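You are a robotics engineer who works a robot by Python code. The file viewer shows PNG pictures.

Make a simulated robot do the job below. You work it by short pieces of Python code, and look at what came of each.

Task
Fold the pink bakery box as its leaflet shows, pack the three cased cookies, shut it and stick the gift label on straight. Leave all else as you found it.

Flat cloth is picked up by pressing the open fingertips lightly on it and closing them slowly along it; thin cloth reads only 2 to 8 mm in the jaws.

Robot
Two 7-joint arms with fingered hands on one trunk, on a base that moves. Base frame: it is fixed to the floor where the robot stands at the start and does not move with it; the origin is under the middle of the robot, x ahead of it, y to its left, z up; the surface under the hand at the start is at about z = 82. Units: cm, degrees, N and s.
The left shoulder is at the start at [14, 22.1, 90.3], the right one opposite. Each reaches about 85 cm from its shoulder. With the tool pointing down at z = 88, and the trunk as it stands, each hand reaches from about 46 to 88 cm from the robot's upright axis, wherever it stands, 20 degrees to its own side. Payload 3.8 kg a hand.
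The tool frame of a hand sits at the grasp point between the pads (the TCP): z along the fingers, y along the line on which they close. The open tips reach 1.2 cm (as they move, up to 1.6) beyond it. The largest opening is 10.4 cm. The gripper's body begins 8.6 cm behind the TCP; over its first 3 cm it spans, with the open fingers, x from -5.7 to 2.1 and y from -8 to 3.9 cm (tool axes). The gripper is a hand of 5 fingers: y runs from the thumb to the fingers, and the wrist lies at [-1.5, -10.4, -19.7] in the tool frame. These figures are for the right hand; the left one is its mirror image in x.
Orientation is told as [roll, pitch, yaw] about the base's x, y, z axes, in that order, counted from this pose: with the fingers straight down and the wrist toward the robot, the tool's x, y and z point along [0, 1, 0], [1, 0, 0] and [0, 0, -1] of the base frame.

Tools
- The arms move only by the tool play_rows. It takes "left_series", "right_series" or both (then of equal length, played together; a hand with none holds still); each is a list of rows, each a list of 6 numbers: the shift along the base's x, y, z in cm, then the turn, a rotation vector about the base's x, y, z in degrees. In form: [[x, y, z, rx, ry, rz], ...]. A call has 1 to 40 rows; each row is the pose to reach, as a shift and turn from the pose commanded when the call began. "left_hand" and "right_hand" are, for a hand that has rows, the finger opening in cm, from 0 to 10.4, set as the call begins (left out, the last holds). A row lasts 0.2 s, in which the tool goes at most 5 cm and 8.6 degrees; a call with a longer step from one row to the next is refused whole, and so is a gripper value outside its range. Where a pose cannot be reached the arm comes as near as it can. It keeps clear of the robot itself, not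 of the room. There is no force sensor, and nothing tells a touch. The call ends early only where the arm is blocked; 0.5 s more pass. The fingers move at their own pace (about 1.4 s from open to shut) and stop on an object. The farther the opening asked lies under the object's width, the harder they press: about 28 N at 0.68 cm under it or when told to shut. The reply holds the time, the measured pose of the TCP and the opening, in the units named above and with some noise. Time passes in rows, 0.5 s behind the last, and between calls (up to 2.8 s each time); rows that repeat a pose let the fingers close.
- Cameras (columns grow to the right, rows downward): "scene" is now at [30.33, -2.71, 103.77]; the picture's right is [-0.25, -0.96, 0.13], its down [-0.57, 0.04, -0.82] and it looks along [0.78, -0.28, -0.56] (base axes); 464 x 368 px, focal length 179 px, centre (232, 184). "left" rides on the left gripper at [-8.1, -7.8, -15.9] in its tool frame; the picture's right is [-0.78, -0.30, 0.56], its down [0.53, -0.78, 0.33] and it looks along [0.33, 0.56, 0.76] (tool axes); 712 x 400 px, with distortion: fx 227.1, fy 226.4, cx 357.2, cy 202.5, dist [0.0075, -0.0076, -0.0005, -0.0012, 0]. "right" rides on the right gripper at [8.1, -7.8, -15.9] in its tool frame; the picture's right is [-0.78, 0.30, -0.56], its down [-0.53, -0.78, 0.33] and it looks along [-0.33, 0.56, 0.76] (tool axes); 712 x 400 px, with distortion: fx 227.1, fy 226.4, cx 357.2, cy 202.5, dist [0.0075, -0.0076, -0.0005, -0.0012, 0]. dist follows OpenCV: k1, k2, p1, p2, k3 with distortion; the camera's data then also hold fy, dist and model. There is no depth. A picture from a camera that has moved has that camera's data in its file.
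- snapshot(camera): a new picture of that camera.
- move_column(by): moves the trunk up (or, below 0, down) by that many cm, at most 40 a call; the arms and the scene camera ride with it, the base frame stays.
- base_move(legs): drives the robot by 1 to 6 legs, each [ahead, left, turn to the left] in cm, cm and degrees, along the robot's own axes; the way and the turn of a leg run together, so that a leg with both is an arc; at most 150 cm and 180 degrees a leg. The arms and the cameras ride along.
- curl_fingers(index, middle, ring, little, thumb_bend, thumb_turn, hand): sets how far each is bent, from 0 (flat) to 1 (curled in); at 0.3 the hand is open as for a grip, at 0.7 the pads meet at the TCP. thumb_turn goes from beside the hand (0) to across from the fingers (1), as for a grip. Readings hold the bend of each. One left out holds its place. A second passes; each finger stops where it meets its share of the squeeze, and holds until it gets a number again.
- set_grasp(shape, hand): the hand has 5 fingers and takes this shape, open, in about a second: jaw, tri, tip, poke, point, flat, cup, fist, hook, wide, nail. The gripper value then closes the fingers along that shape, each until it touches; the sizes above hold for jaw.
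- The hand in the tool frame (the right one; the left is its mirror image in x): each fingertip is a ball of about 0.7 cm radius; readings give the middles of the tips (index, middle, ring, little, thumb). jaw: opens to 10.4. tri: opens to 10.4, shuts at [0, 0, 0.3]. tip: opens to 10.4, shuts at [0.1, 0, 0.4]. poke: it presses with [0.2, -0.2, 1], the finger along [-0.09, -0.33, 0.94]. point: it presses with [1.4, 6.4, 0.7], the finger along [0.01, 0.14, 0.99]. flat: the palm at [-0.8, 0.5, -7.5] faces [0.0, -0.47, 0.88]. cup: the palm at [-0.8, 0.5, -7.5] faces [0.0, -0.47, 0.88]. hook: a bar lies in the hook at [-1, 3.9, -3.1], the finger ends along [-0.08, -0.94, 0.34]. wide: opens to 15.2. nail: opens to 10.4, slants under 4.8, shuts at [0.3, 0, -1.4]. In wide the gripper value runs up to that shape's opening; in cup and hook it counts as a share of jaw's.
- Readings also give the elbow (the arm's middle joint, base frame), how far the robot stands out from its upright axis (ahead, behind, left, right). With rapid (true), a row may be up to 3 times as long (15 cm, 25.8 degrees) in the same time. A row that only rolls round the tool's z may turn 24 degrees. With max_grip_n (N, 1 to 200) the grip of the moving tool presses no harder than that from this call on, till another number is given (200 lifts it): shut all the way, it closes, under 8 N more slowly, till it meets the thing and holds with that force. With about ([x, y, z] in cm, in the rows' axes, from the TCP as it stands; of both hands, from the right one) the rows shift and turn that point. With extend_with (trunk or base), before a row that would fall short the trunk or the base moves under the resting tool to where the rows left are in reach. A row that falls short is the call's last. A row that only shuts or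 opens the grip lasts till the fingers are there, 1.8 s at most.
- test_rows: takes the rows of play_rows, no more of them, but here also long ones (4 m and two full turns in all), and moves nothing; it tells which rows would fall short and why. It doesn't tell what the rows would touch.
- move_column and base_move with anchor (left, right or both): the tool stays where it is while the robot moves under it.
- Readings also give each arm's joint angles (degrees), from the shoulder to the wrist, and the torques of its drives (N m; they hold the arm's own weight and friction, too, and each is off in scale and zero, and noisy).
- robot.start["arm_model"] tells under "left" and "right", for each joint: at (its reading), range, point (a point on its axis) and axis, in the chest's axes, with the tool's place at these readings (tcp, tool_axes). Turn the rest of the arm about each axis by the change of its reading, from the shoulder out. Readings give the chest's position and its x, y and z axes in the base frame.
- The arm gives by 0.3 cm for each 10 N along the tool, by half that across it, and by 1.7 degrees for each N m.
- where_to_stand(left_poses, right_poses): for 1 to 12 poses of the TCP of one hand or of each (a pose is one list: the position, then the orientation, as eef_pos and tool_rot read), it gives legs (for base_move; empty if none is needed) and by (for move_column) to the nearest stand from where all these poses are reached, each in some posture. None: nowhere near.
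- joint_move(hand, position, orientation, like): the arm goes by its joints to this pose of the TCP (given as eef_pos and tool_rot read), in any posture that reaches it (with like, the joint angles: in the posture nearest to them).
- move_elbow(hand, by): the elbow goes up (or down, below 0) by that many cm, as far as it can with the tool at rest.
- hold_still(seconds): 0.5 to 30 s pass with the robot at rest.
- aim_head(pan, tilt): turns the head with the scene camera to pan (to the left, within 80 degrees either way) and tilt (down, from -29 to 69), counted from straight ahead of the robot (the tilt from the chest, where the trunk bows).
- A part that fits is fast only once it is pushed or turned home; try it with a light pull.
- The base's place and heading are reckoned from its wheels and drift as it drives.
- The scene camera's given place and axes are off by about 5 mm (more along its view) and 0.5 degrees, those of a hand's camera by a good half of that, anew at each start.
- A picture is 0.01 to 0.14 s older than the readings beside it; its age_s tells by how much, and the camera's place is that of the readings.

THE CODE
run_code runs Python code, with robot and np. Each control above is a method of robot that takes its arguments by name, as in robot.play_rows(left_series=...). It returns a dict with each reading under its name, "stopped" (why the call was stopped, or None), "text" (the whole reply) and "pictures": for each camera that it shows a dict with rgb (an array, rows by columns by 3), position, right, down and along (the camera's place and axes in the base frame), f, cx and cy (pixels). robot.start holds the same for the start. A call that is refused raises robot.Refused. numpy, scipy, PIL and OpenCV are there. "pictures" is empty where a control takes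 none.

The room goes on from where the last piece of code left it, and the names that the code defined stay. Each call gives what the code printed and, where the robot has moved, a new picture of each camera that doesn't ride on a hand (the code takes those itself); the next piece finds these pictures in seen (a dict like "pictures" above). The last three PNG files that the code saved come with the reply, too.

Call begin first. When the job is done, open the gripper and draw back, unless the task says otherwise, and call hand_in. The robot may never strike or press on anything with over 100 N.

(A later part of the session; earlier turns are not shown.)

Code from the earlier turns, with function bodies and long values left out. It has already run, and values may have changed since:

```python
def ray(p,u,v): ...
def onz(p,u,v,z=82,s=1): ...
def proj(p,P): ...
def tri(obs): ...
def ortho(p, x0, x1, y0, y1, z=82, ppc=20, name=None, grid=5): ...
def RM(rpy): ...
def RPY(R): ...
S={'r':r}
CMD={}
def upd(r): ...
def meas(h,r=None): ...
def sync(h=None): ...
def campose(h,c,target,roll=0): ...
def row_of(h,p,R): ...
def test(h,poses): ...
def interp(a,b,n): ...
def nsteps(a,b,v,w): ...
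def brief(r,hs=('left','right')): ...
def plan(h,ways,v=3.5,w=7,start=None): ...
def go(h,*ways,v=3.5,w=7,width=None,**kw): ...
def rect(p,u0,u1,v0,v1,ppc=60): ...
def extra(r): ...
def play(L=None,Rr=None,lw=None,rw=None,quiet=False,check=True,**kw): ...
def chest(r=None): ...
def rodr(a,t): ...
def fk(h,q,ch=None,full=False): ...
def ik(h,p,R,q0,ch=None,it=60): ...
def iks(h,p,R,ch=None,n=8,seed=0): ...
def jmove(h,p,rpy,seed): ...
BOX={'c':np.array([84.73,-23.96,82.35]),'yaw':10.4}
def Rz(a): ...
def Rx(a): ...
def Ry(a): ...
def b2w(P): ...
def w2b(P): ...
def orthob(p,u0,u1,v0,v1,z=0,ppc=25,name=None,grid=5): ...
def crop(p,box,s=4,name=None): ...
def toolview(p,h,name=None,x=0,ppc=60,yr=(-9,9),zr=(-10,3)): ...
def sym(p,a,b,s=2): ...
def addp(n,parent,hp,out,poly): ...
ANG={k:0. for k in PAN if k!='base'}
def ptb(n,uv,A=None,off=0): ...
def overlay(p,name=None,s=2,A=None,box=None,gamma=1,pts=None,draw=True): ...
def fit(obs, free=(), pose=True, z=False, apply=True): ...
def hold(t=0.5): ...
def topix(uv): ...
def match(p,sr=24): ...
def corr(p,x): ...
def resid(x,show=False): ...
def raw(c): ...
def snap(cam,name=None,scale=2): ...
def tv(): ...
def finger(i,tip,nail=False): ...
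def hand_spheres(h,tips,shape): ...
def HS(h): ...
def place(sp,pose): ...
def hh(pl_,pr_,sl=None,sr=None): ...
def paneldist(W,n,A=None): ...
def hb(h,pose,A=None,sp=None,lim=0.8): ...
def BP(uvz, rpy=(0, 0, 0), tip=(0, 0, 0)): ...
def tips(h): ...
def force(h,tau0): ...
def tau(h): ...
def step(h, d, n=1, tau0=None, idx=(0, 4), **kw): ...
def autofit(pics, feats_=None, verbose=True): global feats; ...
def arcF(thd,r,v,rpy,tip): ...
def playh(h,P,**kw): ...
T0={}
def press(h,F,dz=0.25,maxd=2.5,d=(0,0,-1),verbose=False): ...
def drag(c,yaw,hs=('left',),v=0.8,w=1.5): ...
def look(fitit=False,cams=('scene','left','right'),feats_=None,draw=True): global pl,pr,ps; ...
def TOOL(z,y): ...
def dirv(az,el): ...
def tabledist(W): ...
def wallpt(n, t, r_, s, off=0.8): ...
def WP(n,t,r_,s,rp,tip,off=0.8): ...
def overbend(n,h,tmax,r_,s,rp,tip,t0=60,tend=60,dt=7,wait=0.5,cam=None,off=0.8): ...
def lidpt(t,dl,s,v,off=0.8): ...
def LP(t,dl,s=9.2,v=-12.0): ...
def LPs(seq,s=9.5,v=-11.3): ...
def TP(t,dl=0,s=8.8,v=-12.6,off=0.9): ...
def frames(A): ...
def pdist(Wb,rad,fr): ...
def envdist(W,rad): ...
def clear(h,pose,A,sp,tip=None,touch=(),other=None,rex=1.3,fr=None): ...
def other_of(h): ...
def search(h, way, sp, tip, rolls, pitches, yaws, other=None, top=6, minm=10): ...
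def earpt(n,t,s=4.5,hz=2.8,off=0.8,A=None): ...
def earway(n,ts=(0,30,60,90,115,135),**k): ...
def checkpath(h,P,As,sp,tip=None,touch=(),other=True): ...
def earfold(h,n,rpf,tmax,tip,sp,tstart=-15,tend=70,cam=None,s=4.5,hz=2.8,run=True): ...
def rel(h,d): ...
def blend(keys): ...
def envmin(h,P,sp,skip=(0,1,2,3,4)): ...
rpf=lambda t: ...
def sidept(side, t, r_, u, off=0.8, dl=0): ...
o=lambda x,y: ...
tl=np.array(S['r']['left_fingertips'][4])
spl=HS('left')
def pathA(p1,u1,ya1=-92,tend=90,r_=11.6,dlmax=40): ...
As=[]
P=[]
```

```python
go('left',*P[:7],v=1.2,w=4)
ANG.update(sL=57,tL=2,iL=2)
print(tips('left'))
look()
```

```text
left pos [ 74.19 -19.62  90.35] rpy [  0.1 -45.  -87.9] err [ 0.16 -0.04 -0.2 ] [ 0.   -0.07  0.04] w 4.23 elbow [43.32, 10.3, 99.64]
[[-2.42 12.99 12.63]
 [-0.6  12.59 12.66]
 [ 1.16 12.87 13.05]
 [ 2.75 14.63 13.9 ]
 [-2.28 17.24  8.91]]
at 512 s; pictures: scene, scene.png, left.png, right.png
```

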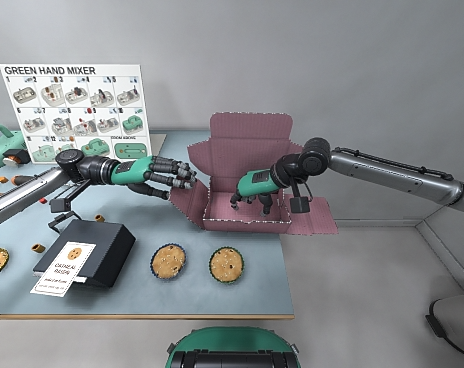

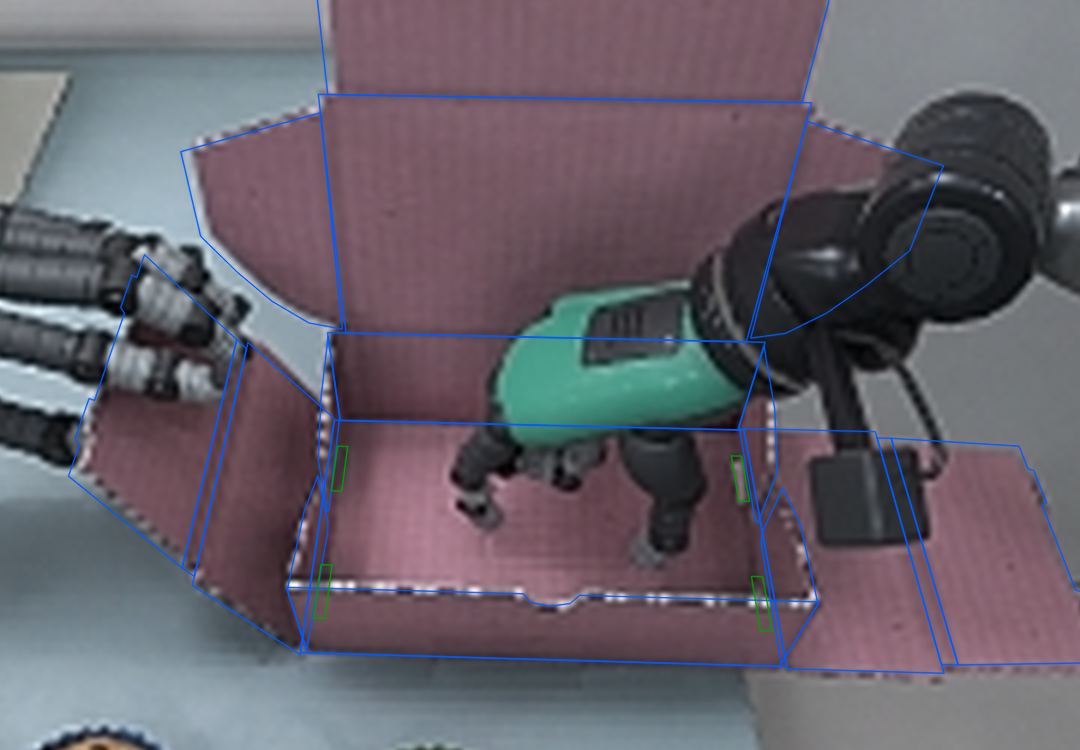

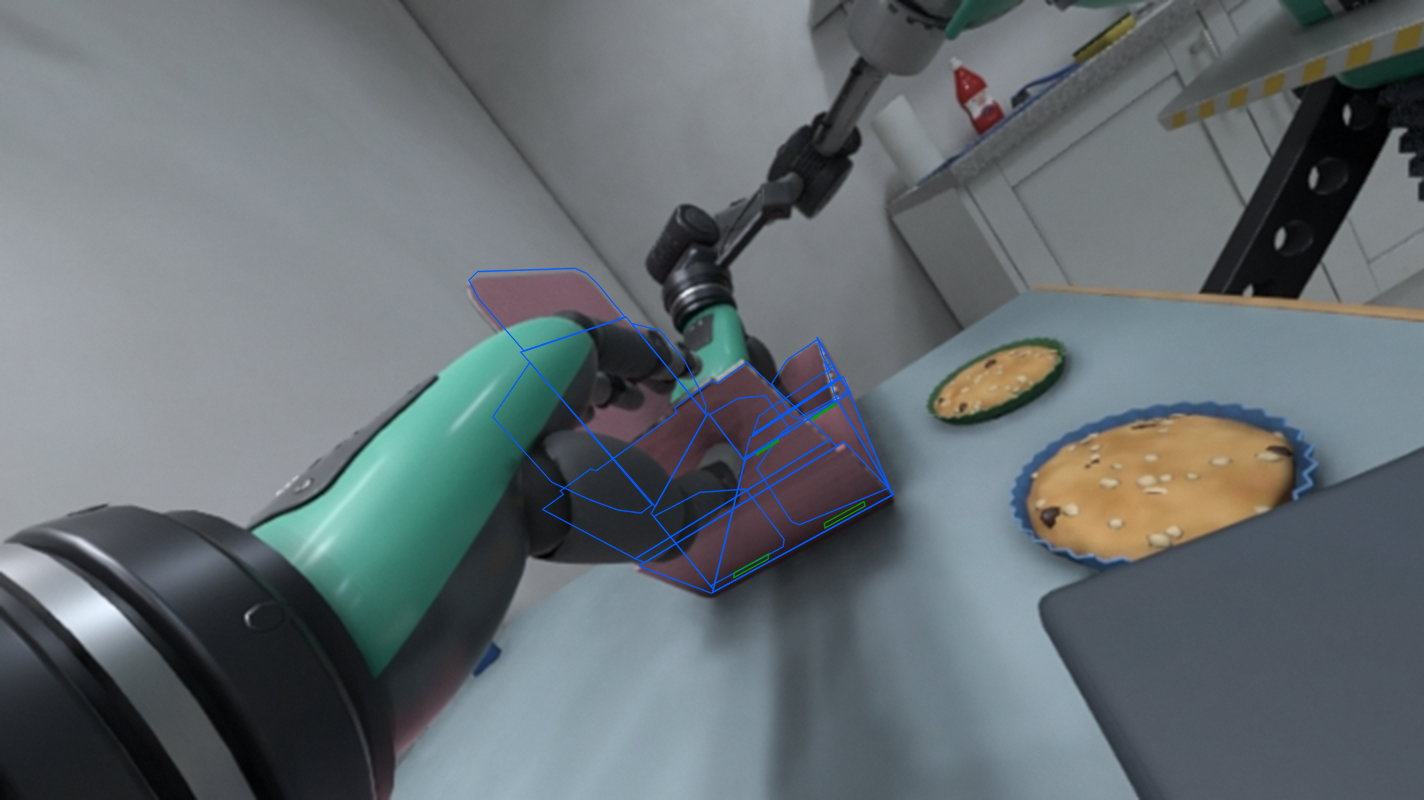

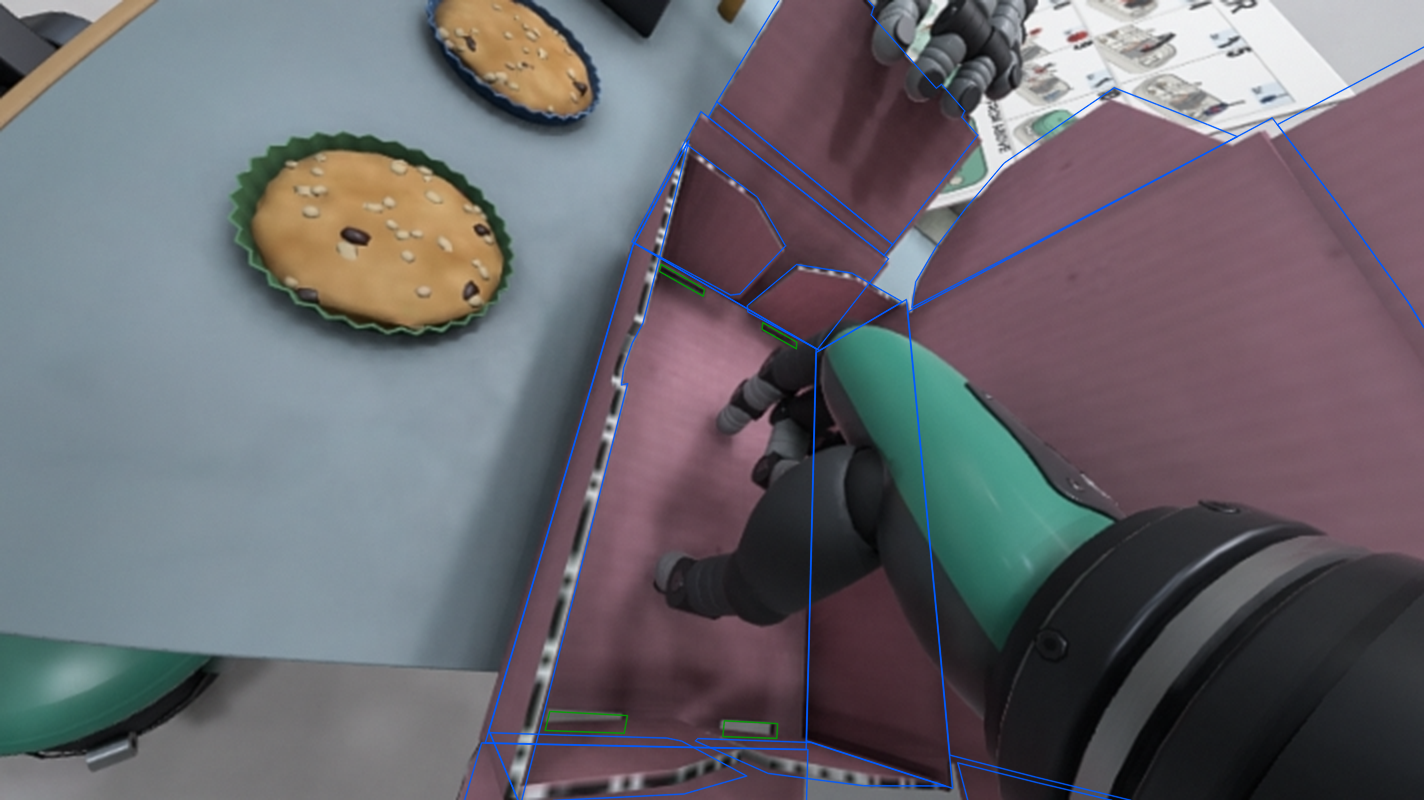

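```python
P=plan('left',[rel('left',(0,1.5,0.3)),rel('left',(0,4,3)),rel('left',(0,6,7)),rel('left',(-3,5,12))],v=1.5)
checkpath('left',P,ANG,spl,tl,('iL',))
play(L=P)
go('right',rel('right',(0,0,3)),rel('right',(-1,0,12)),BP((-5,-14,17),(0,-15,60)),v=2.5)
print(S['r']['right_joint angles'])
look()
```

```text
min clearance 2.12 ('iL', 'little') at 1 of 12
left pos [ 70.68 -14.99 102.21] rpy [  0.2 -44.9 -87.7] err [ 0.01 -0.18 -0.34] [ 0.11 -0.14  0.31] w 4.23 elbow [40.38, 10.19, 98.92]
right pos [ 73.1  -51.29  99.08] rpy [ -0.1 -14.9  64. ] err [ 0.1   0.05 -0.12] [-0.13 -0.04 -0.16] w 6.5 elbow [44.69, -88.98, 112.2]
[82.0, 93.9, -62.7, 137.7, 112.5, -44.8, -19.4]
at 518 s; pictures: scene, scene.png, left.png, right.png
```

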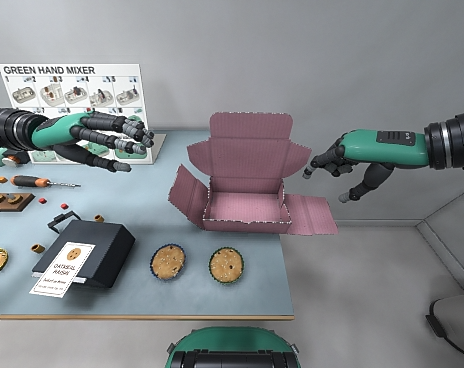

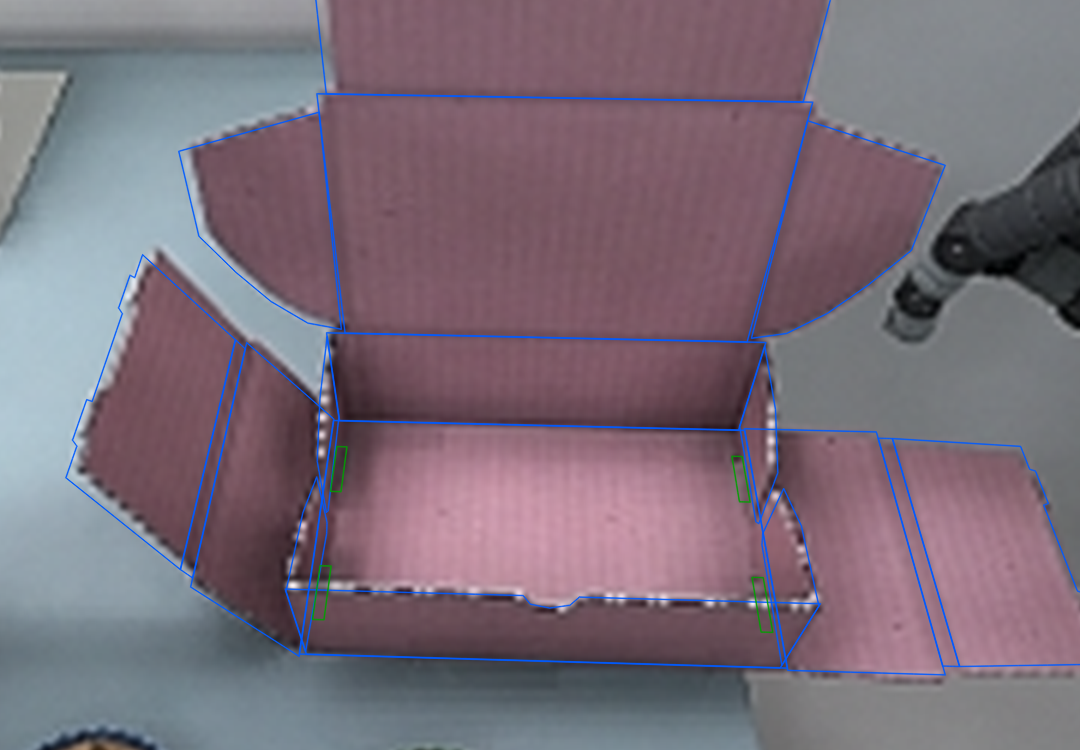

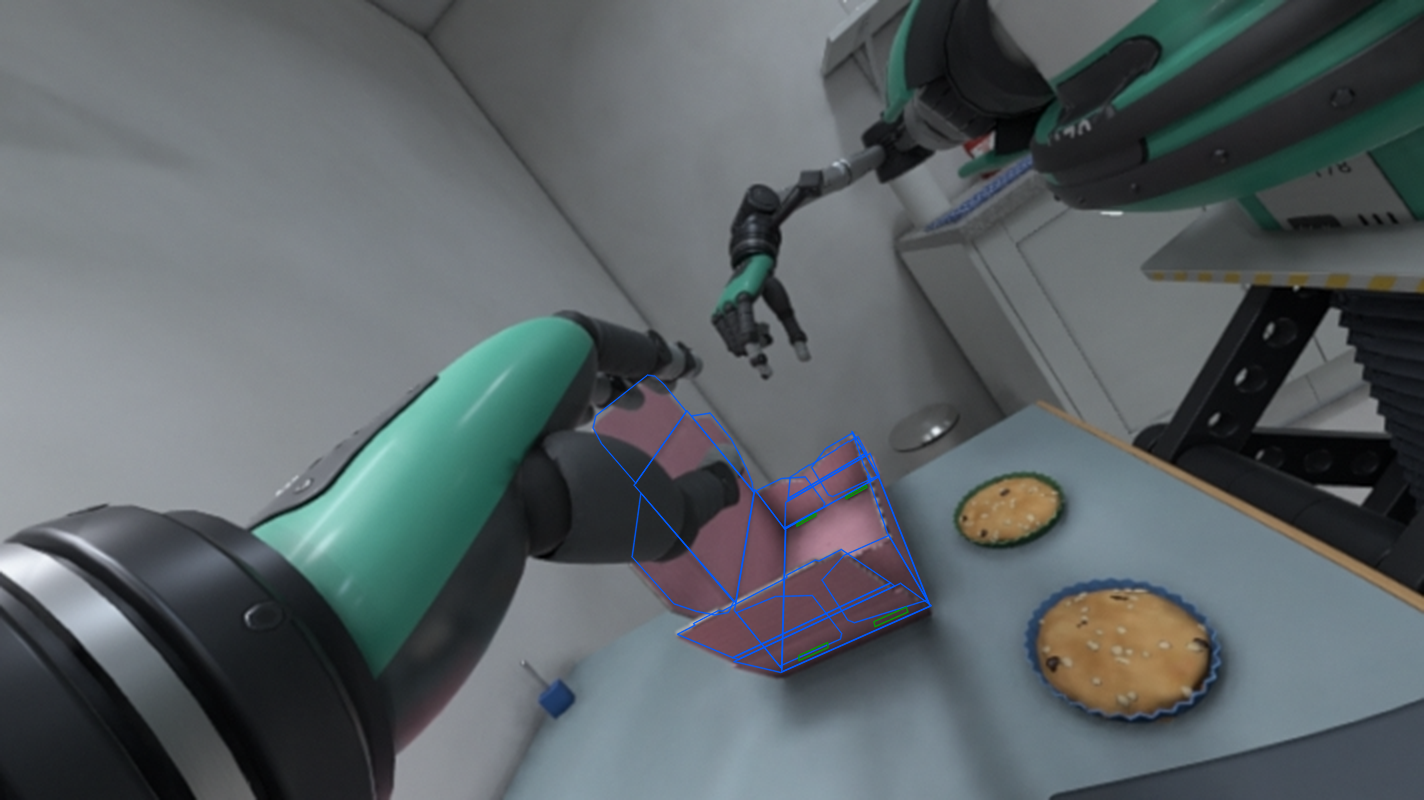

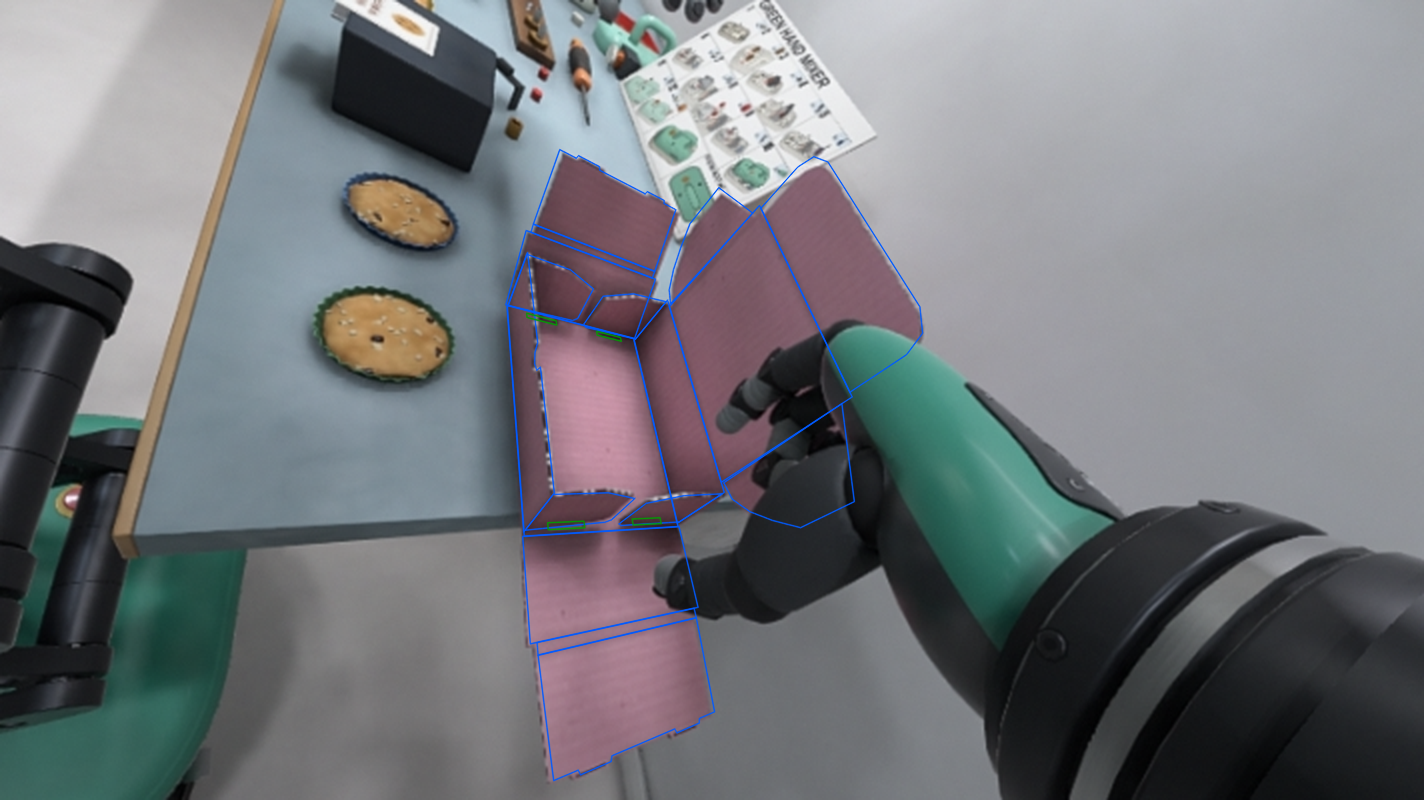

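```python
ANG.update(sL=58,tL=2,iL=2)
go('right',BP((0,-15,16),(0,-10,70)))
print(S['r']['right_joint angles'])
upd(robot.set_grasp(shape='jaw',hand='left'))
rp=(0,-5,-8)
Pup=BP((-6.9,3,14),rp); Pg=BP((-6.8,3,4.0),rp)
P=plan('left',[BP((-7,10,19),(0,-20,-40)),Pup]); checkpath('left',P,ANG,HS('left'))
play(L=P,lw=4); hold(0.5)
P=plan('left',[Pg],v=2); checkpath('left',P,ANG,HS('left')); print(hb('left',Pg,lim=2))
print(tips('left'))
```

```text
right pos [ 78.41 -52.    97.78] rpy [  0.2 -10.   74.4] err [ 0.35 -0.03 -0.42] [0.05 0.19 0.3 ] w 6.5 elbow [51.56, -86.92, 109.91]
[81.7, 78.7, -62.0, 120.0, 115.3, -59.0, -32.5]
min clearance 5.17 ('iL', 'thumb') at 5 of 15
Traceback (most recent call last):
  File "code104", line 8, in <module>
    play(L=P,lw=4); hold(0.5)
    ~~~~^^^^^^^^^^
  File "code14", line 13, in play
    if 'fall short' in t: raise RuntimeError('chunk %d: '%i+t)
                          ^^^^^^^^^^^^^^^^^^^^^^^^^^^^^^^^^^^^
RuntimeError: chunk 0: left hand would fall short: row 7, 8, 9, 10, 11, 12, 13, 14, 15 (row 7: joint 4 at its end (1 is at the shoulder); short by 0.8 cm and 3.0 degrees; another posture of the arm reaches the last pose; with extend_with the robot looks for a place from which the rows are in reach)
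left fingertips at the last pose, as now bent (base frame): [[75.6, -35.6, 96.2], [75.9, -33.9, 96.1], [76.0, -32.2, 96.5], [75.4, -30.7, 98.3], [64.1, -34.2, 95.3]]
at 520 s; pictures: scene
```

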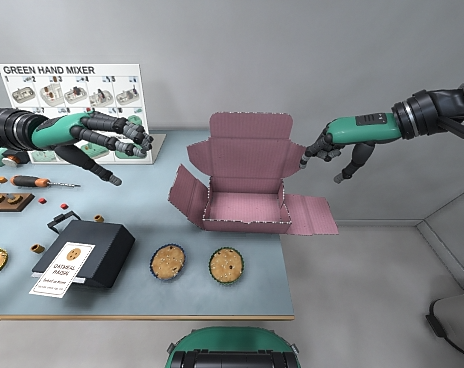

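```python
for rp in [(0,-5,-8),(0,5,-10),(0,10,-15),(0,5,-25),(0,15,-20)]:
    P=plan('left',[BP((-3,12,17),(0,-20,-75)),BP((-4,4,11),(0,0,-50)),BP((-6.9,3,9),rp),BP((-6.8,3,4.0),rp)])
    q=S['r']['left_joint angles']; j4=[]
    for p in P: q,e,m=ik('left',*p,q,it=40); j4.append((q[3],m,e))
    print(rp,np.round(np.max(j4,0)),np.round(np.min(j4,0)),q.round(),test('left',P)[:150].split('\n')[0])
```

```text
(0, -5, -8) [139.  29.   0.] [111.   5.   0.] [ 77.  34. -85. 138.  28. -97.  85.] every row is in reach
(0, 5, -10) [134.  29.   0.] [111.  10.   0.] [ 88.  34. -88. 132.  47. -91.  85.] every row is in reach
(0, 10, -15) [131.  29.   0.] [111.  13.   0.] [ 89.  35. -87. 129.  54. -87.  77.] every row is in reach
(0, 5, -25) [134.  29.   0.] [111.  10.   0.] [ 82.  39. -83. 133.  48. -83.  66.] every row is in reach
(0, 15, -20) [131.  29.   0.] [111.  13.   0.] [ 91.  34. -87. 126.  61. -85.  70.] every row is in reach
at 526 s; pictures: scene
```

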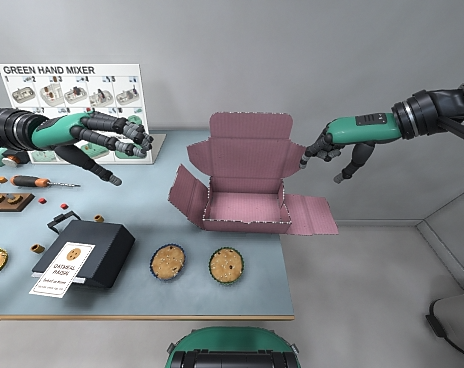

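```python
rp=(0,5,-5)
go('left',BP((-3,12,18),(0,-20,-75)),width=4); hold(0.7)
P=plan('left',[BP((-4,4,11),(0,0,-50)),BP((-6.9,3,9),rp),BP((-6.75,3,4.0),rp)],v=2.5)
checkpath('left',P,ANG,HS('left'))
play(L=P); print(tips('left'))
T0['left']=tau('left')
play(L=[CMD['left']]*5,lw=0,max_grip_n=15); print(tips('left'),force('left',T0['left']))
look(cams=('scene','right'))
```

```text
left pos [ 73.18 -25.53 100.02] rpy [  0.  -20.  -70.6] err [ 0.06 -0.27 -0.18] [-0.   -0.    0.27] w 4.03 elbow [46.01, 9.87, 101.52]
min clearance 1.73 ('F', 'thumb') at 13 of 15
left pos [ 70.05 -34.55  85.97] rpy [ 0.   5.2 -0.6] err [ 0.02 -0.04 -0.23] [0.   0.2  0.27] w 4.03 elbow [58.67, -0.84, 99.37]
[[-4.13  2.18  3.11]
 [-4.02  3.8   3.08]
 [-3.79  5.42  3.45]
 [-3.35  6.93  4.68]
 [-9.5   3.21  3.73]]
left pos [ 70.04 -34.57  85.99] rpy [-0.1  5.1 -0.7] err [ 0.01 -0.06 -0.21] [-0.1   0.1   0.18] w 0.01 elbow [58.67, -0.84, 99.37]
[[-6.54  2.44  3.36]
 [-6.44  3.93  3.41]
 [-6.4   5.68  3.85]
 [-6.21  7.07  4.98]
 [-7.77  3.08  3.62]] [ 0.36 -0.6   0.15]
at 537 s; pictures: scene, scene.png, right.png
```

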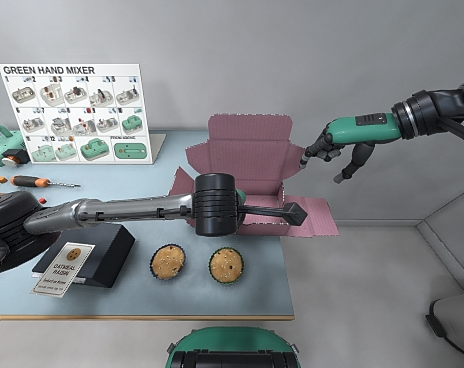

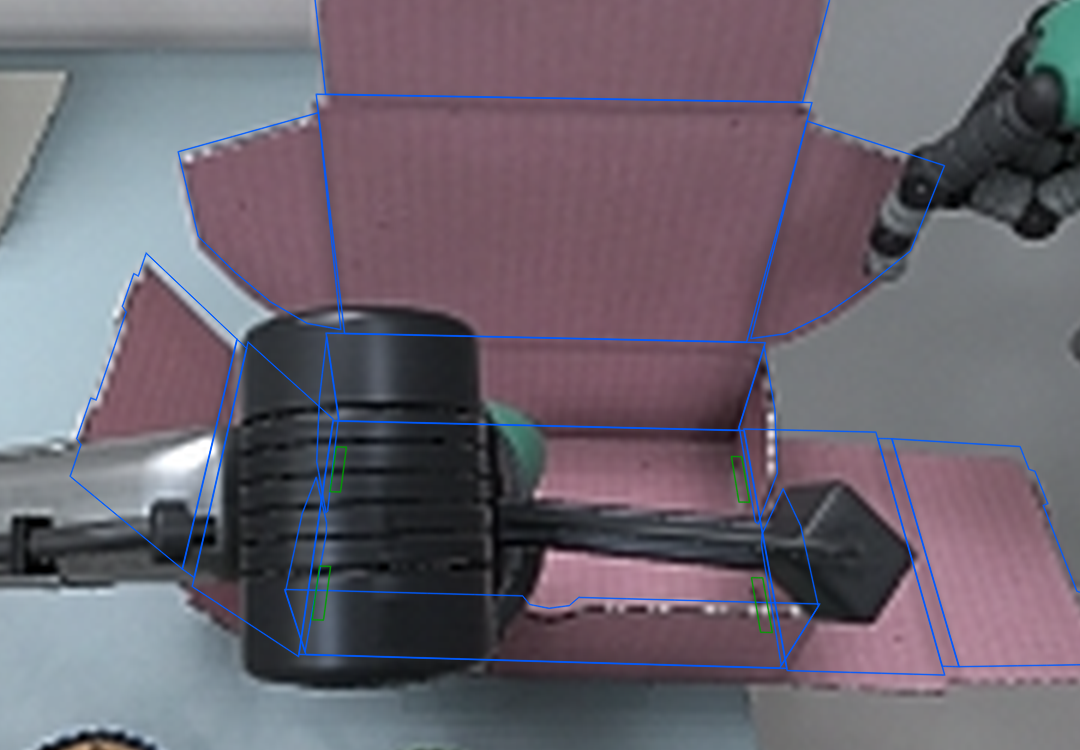

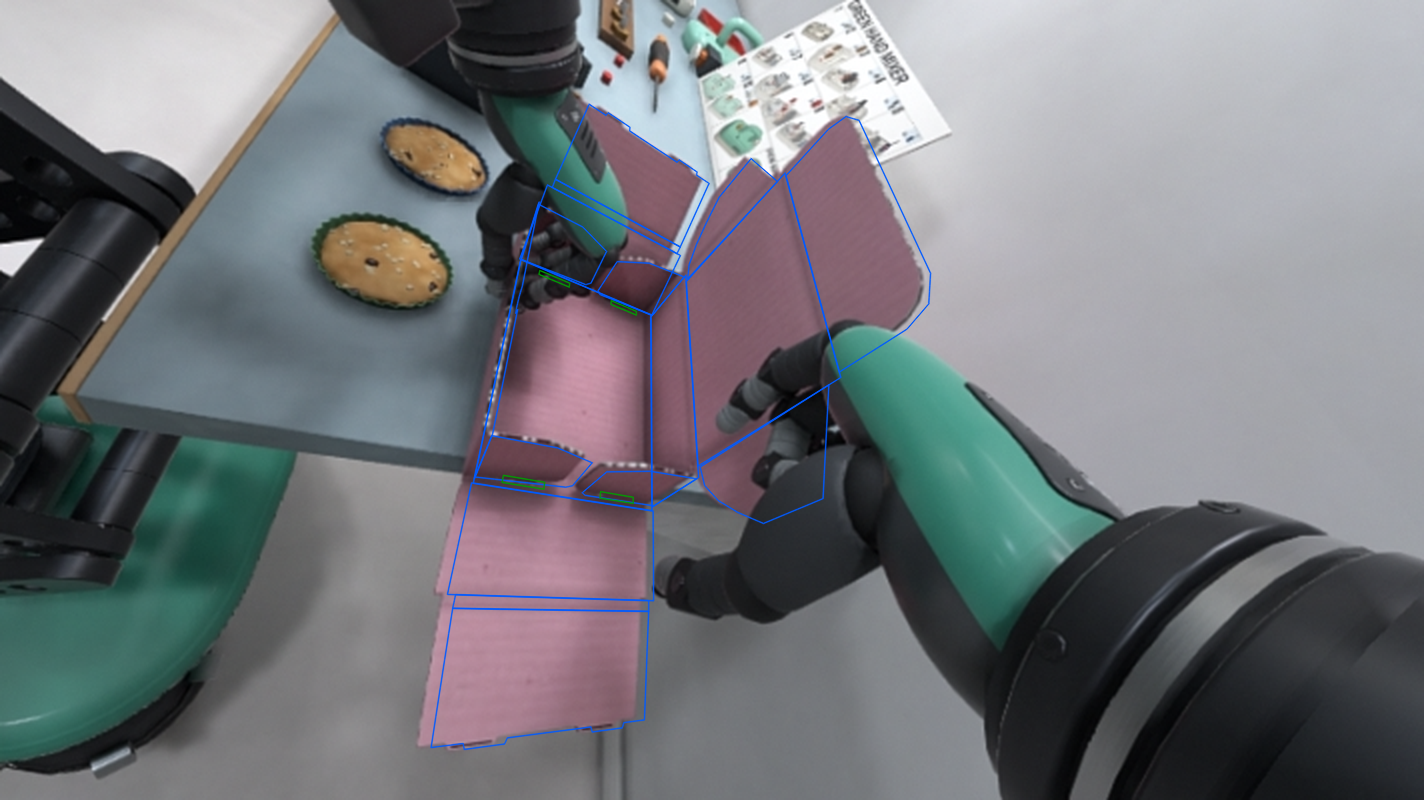

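```python
BOX['c']=BOX['c']+[-0.5,0,0]
drag((79,-32),6.0,('left',))
play(L=[CMD['left']]*4,lw=4)
go('left',rel('left',(0,0,5)),BP((-3,3,11.5),(0,0,-60)),v=2.5)
upd(robot.set_grasp(shape='tip',hand='left')) if 0 else None
look()
```

```text
left [-0.19 -1.24  0.71]
left pos [ 72.46 -29.8   86.01] rpy [-0.2  5.   1.3] err [-0.01 -0.09 -0.19] [-0.2  -0.    0.32] w 3.87 elbow [56.0, 3.18, 100.57]
left pos [ 75.7  -29.46  93.61] rpy [ -0.1  -0.1 -53.9] err [-0.   -0.13 -0.09] [-0.14  0.02  0.1 ] w 3.87 elbow [53.54, 6.34, 104.07]
at 544 s; pictures: scene, scene.png, left.png, right.png
```

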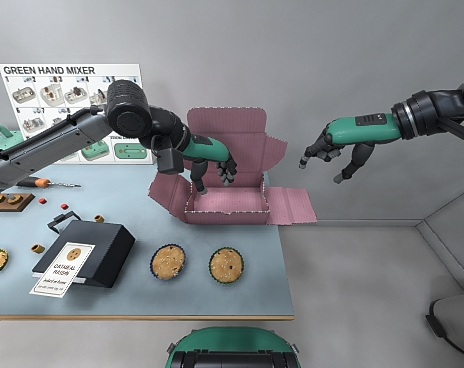

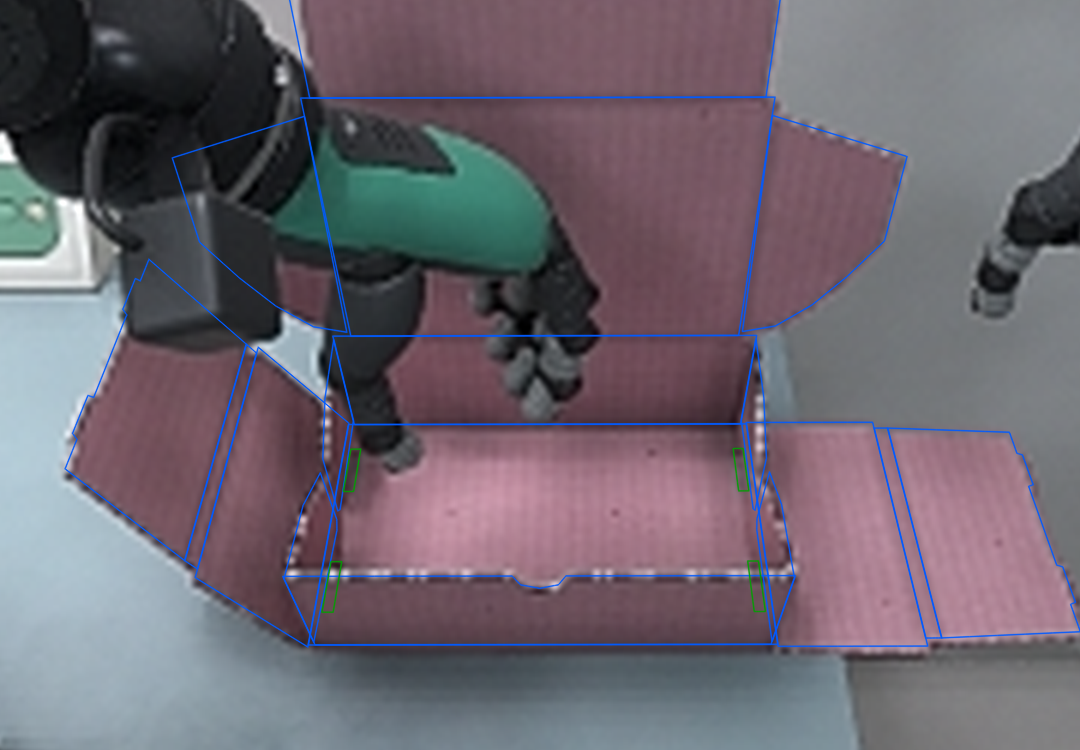

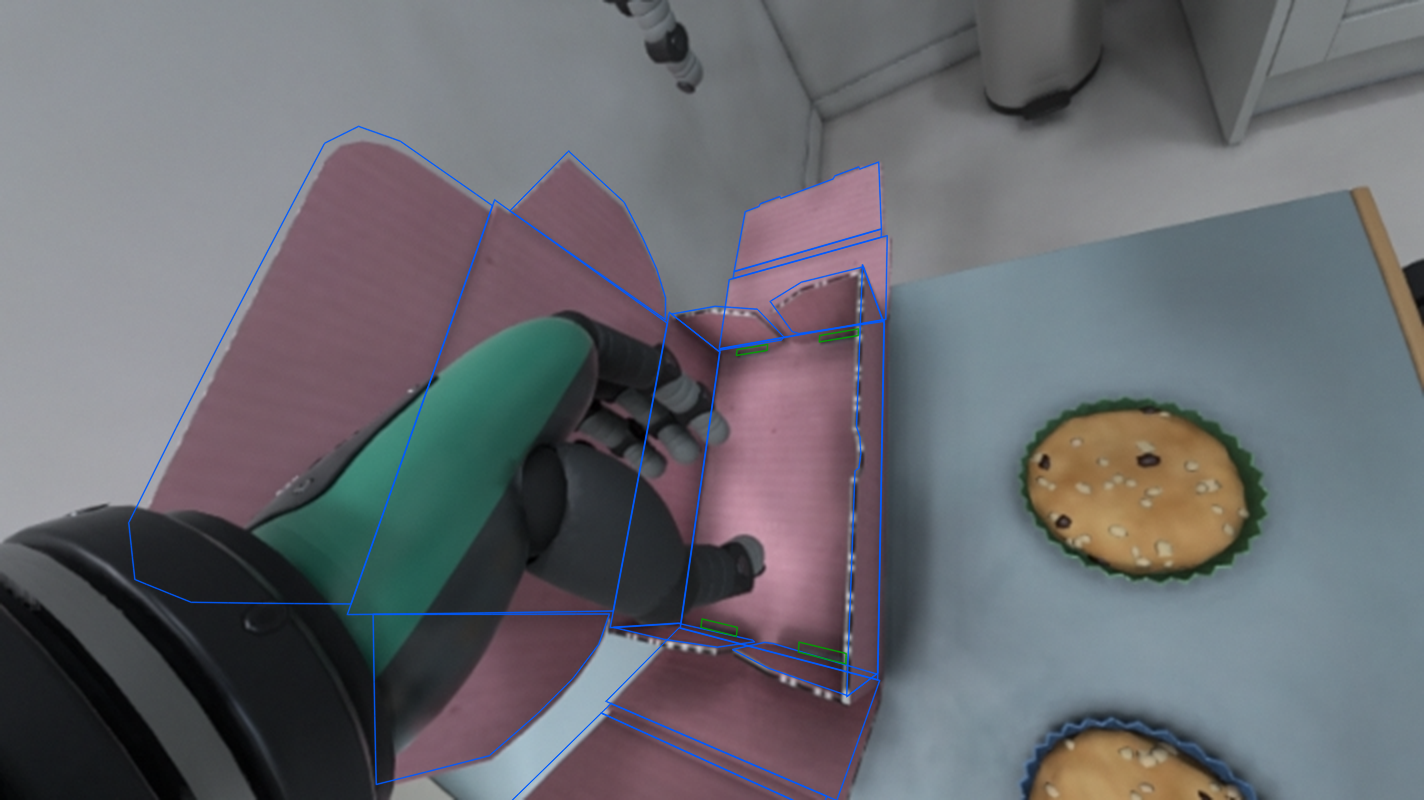

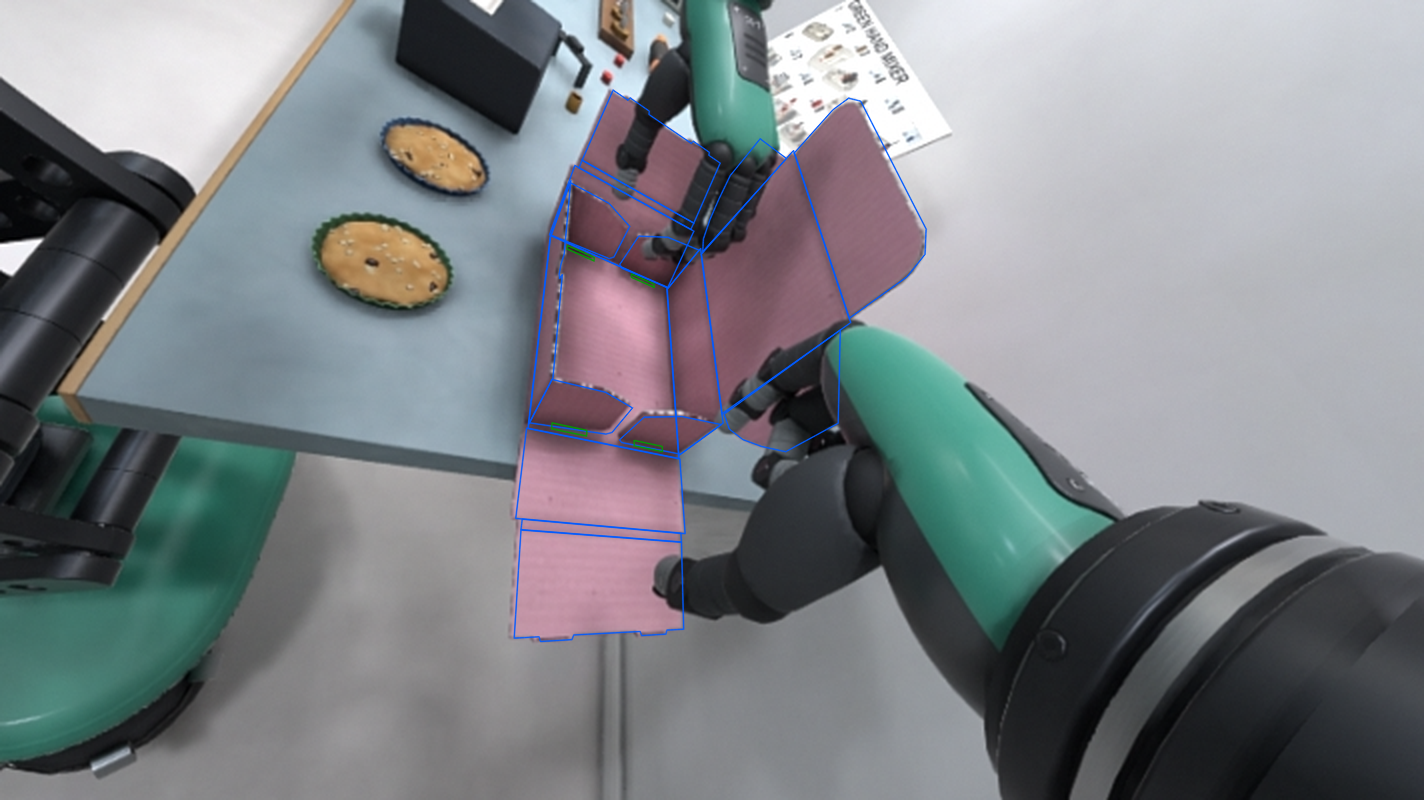

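```python
JO=np.array([[0.6,5.9,0.3],[-1.1,5.9,0.4],[-2.8,6,0],[-4.3,5.7,-1.9],[0,-6,0.2]]); JS=np.array([[0.6,0.7,0.4],[-1.1,0.7,0.4],[-2.7,0.8,0],[-4.2,1,-1.2],[0,-0.8,0.3]])
def jawtips(h,w):
    T=JS+(JO-JS)*w/10.4
    if h=='left': T=T*[-1,1,1]
    return T
def jawsp(h,w): return hand_spheres(h,jawtips(h,w),'jaw')
def tipsp(h,w):
    T=np.array([[0,w/2+0.7,0.41],[-0.95,-0.41,-4.75],[-2.48,-0.75,-5.53],[-3.59,-0.72,-6.07],[0.05,-w/2-0.8,0.37]])
    if h=='left': T=T*[-1,1,1]
    return hand_spheres(h,T,'tip')
for v,ya,w in [(5,-80,4),(4.5,-80,4),(4.5,-70,4),(5,-70,3),(4,-80,5),(4.5,-60,5)]:
    Lh=BP((-1,v,0.9),(0,0,ya),(0,0,0.4)); print(v,ya,w,hb('left',Lh,sp=tipsp('left',w),lim=2))
def rollB(side,t,phi,rr=3.2,u=-1.5,w=5.5,pitch=-45):
    h='left' if side=='L' else 'right'; s=1 if side=='L' else -1
    pt,A=sidept(side,t,7.25+rr,u,0.75,phi); T=jawtips(h,w); tp=np.array([0,T[1][1],T[1][2]])
    return BP(pt,(0,pitch,-90*s),tp),w,A
def rollC(side,phi,rr=3.2,u=-1.5,zt=3.2,st=11.1):
    h='left' if side=='L' else 'right'; s=1 if side=='L' else -1
    pt,A=sidept(side,90,7.25+rr,u,0.75,phi); th=np.array([u,s*st,zt]); d=pt-th
    w=np.linalg.norm(d)-1.5; pitch=-np.degrees(np.arctan2(d[2],-s*d[1])); T=jawtips(h,w)
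    return BP(th,(0,pitch,-90*s),np.array([0,T[4][1],T[4][2]])),w,A,pitch
Lh=BP((-1,4.5,0.9),(0,0,-80),(0,0,0.4)); O=place(tipsp('left',4),Lh)
for t,phi in [(58,0),(70,12),(80,22),(90,32),(90,50),(90,70),(90,85)]:
    p,w,A=rollB('R',t,phi); sp=jawsp('right',w); print(t,phi,w2b(p[0]+p[1]@jawtips('right',w)[4]).round(1),hb('right',p,A,sp,0.5),hh(Lh,p,tipsp('left',4),sp))
for phi in (85,100,115,130,145,160,170,180):
    p,w,A,pi=rollC('R',phi); sp=jawsp('right',w); print(phi,round(w,2),round(pi),hb('right',p,A,sp,0.5),hh(Lh,p,tipsp('left',4),sp))
```

```text
5 -80 4 {'base': (0.2, 'index', 'in'), 'B': (1.9, 'little', 'in'), 'lid': (1.5, 'palm', 'in'), 'eFL': (0.4, 'thumb', 'in'), 'eBL': (1.8, 'thumb', 'in'), 'sL': (2.0, 'thumb', 'in')}
4.5 -80 4 {'base': (0.2, 'index', 'in'), 'B': (1.9, 'little', 'in'), 'lid': (1.5, 'palm', 'in'), 'eFL': (0.8, 'thumb', 'in')}
4.5 -70 4 {'base': (0.2, 'index', 'in'), 'B': (1.7, 'little', 'in'), 'lid': (1.3, 'palm', 'in'), 'eFL': (1.0, 'thumb', 'in')}
5 -70 3 {'base': (0.2, 'index', 'in'), 'B': (1.7, 'little', 'in'), 'lid': (1.3, 'palm', 'in'), 'eFL': (0.8, 'thumb', 'in')}
4 -80 5 {'base': (0.2, 'index', 'in'), 'B': (1.9, 'little', 'in'), 'lid': (1.5, 'palm', 'in'), 'eFL': (1.1, 'thumb', 'in')}
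4.5 -60 5 {'base': (0.2, 'index', 'in'), 'B': (1.6, 'little', 'in'), 'lid': (1.3, 'palm', 'in'), 'eFL': (1.2, 'thumb', 'in')}
58 0 [ -1.5 -21.6   3.6] {'iR': (-0.8, 'middle', 'in')} (np.float64(15.5), 'index', 'middle')
70 12 [ -1.5 -19.1   5. ] {'iR': (0.0, 'middle', 'out')} (np.float64(13.2), 'index', 'middle')
80 22 [ -1.5 -16.6   5.6] {'iR': (0.2, 'middle', 'out')} (np.float64(11.0), 'index', 'middle')
90 32 [ -1.5 -14.2   5.5] {'iR': (0.1, 'middle', 'out')} (np.float64(8.6), 'index', 'middle')
90 50 [ -1.5 -13.2   5.1] {'iR': (0.2, 'middle', 'out')} (np.float64(7.5), 'index', 'middle')
90 70 [ -1.5 -12.2   4.2] {'iR': (0.2, 'middle', 'out')} (np.float64(6.4), 'index', 'middle')
90 85 [ -1.5 -11.8   3.4] {'iR': (0.2, 'middle', 'out')} (np.float64(5.8), 'index', 'middle')
85 5.15 -49 {'eFR': (0.5, 'thumb', 'out'), 'sR': (0.1, 'thumb', 'out'), 'iR': (0.0, 'middle', 'out')} (np.float64(5.6), 'index', 'middle')
100 4.68 -41 {'eFR': (0.5, 'thumb', 'out'), 'sR': (0.1, 'thumb', 'out'), 'iR': (0.1, 'middle', 'out')} (np.float64(5.2), 'index', 'middle')
115 4.11 -34 {'eFR': (0.5, 'thumb', 'out'), 'sR': (0.1, 'thumb', 'out'), 'iR': (0.1, 'middle', 'out')} (np.float64(5.0), 'index', 'middle')
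130 3.47 -27 {'eFR': (0.5, 'thumb', 'out'), 'sR': (0.1, 'thumb', 'out'), 'iR': (0.1, 'middle', 'out')} (np.float64(4.8), 'index', 'middle')
145 2.75 -20 {'eFR': (0.5, 'thumb', 'out'), 'sR': (0.1, 'thumb', 'out'), 'iR': (0.1, 'middle', 'out')} (np.float64(4.8), 'index', 'middle')
160 1.97 -13 {'eFR': (0.5, 'thumb', 'out'), 'sR': (0.1, 'thumb', 'out'), 'iR': (0.1, 'middle', 'out')} (np.float64(4.9), 'index', 'middle')
170 1.42 -8 {'eFR': (0.5, 'thumb', 'out'), 'sR': (0.1, 'thumb', 'out'), 'tR': (0.5, 'little', 'out'), 'iR': (0.1, 'middle', 'out')} (np.float64(4.9), 'index', 'middle')
180 0.85 -4 {'eFR': (0.5, 'thumb', 'out'), 'sR': (0.1, 'thumb', 'out'), 'tR': (0.3, 'little', 'in'), 'iR': (0.2, 'index', 'out')} (np.float64(5.0), 'index', 'middle')
at 544 s; pictures: none, as the robot has not moved
```

```python
upd(robot.set_grasp(shape='tip',hand='left'))
go('left',BP((-1.5,3.8,10),(0,0,-75),(0,0,0.4)),width=5,max_grip_n=200); hold(0.7)
Lh=BP((-1,3.8,1.6),(0,0,-75),(0,0,0.4))
P=plan('left',[Lh],v=2); checkpath('left',P,ANG,HS('left'))
play(L=P); press('left',20)
def pathA(side,w=5.5,p0=-50,p1=-45,u0=-2.0,u1=-2.5,ya=90):
    h='left' if side=='L' else 'right'; s=1 if side=='L' else -1
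    th=jawtips(h,w)[4]; P=[];As=[]
    for t in np.linspace(-4,90,24):
        k=np.clip(t/60,0,1); pt,A=sidept(side,t,11.4,u0+(u1-u0)*k,0.8,np.clip(t*1.0,0,28))
        P.append(BP(pt,(0,p0+(p1-p0)*k,-s*ya),th)); As.append(A)
    return P,As,th
for ya in (90,80,70):
    P,As,th=pathA('R',ya=ya); checkpath('right',P,As,jawsp('right',5.5),th,('iR',))
    pre=(P[0][0]+Rz(BOX['yaw'])@[0,-5,0],P[0][1]); pre2=(P[0][0]+Rz(BOX['yaw'])@[0,-5,8],P[0][1])
    Q=plan('right',[pre2,pre,P[0]])+P; q=S['r']['right_joint angles']; qs=[]
    for p in Q: q,e,m=ik('right',*p,q,it=30); qs.append(np.r_[q,e,m])
    qs=np.array(qs); print(ya,qs.min(0).round(),qs.max(0).round(),test('right',Q[:40]).split('\n')[0])
```

```text
left pos [ 77.19 -28.71  92.5 ] rpy [ -0.1  -0.1 -68.7] err [ 0.08 -0.33 -0.1 ] [-0.13  0.06  0.3 ] w 5.05 elbow [54.18, 5.8, 103.71]
min clearance 0.89 ('base', 'index') at 4 of 5
left pos [ 77.57 -28.37  84.14] rpy [ -0.1   0.  -68.7] err [-0.04 -0.04 -0.06] [-0.04  0.09  0.3 ] w 4.99 elbow [52.75, 5.9, 100.39]
left pressed 1.7 F [-2.71  1.69 21.06] tips [-0.19  0.45  0.82 -0.24  4.15  5.93 -1.91  6.78  0.94]
min clearance -0.17 ('iR', 'thumb') at 2 of 24
90 [ 22.  31. -46.  78. 110. -98. -87.   0.  17.] [ 63.  80.   5. 118. 127. -57. -43.   0.  37.] every row is in reach
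min clearance -0.18 ('iR', 'thumb') at 2 of 24
80 [ 14.  28. -47.  86. 103. -90. -83.   0.  25.] [ 62.  81.  12. 119. 131. -53. -44.   0.  37.] every row is in reach
min clearance -0.26 ('iR', 'thumb') at 3 of 24
70 [  7.  25. -48.  94.  95. -82. -81.   0.  19.] [ 63.  87.  18. 123. 145. -45. -42.   0.  40.] every row is in reach
at 552 s; pictures: scene
```

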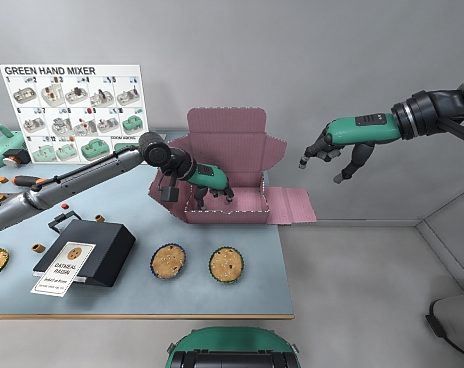

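```python
P,As,th=pathA('R',ya=85)
go('right',rel('right',(-2,-6,0)))
upd(robot.set_grasp(shape='jaw',hand='right'))
pre=(P[0][0]+Rz(BOX['yaw'])@[0,-4.5,-1],P[0][1]); pre2=(P[0][0]+Rz(BOX['yaw'])@[0,-5.5,8],P[0][1])
Q=plan('right',[pre2,pre]); checkpath('right',Q,ANG,jawsp('right',5.5))
play(Rr=Q,rw=5.5)
go('right',(P[0][0]+[0,0,-0.6],P[0][1]),v=1.5)
print(tips('right'),S['r']['right_joint angles'])
look(cams=('scene','right'))
```

```text
right pos [ 76.93 -58.27  97.94] rpy [ -0.1 -10.   74.3] err [ 0.23 -0.12 -0.26] [-0.03 -0.09  0.15] w 6.49 elbow [47.01, -88.76, 111.78]
min clearance 1.66 ('iR', 'thumb') at 8 of 10
right pos [ 79.94 -56.    82.26] rpy [  0.  -50.2  91.2] err [ 0.24  0.08 -0.13] [0.2 0.  0.2] w 5.5 elbow [50.7, -82.56, 95.17]
right pos [ 79.35 -51.67  82.72] rpy [  0. -50.  91.] err [ 0.12 -0.06 -0.07] [-0.  0. -0.] w 5.56 elbow [49.91, -81.31, 93.67]
[[ -2.1  -17.03   2.89]
 [ -0.33 -17.12   2.94]
 [  1.26 -17.52   3.14]
 [  2.73 -18.51   4.13]
 [ -1.88 -21.63  -2.43]] [24.5, 52.8, -25.2, 87.4, 143.5, -71.9, -97.2]
at 559 s; pictures: scene, scene.png, right.png
```

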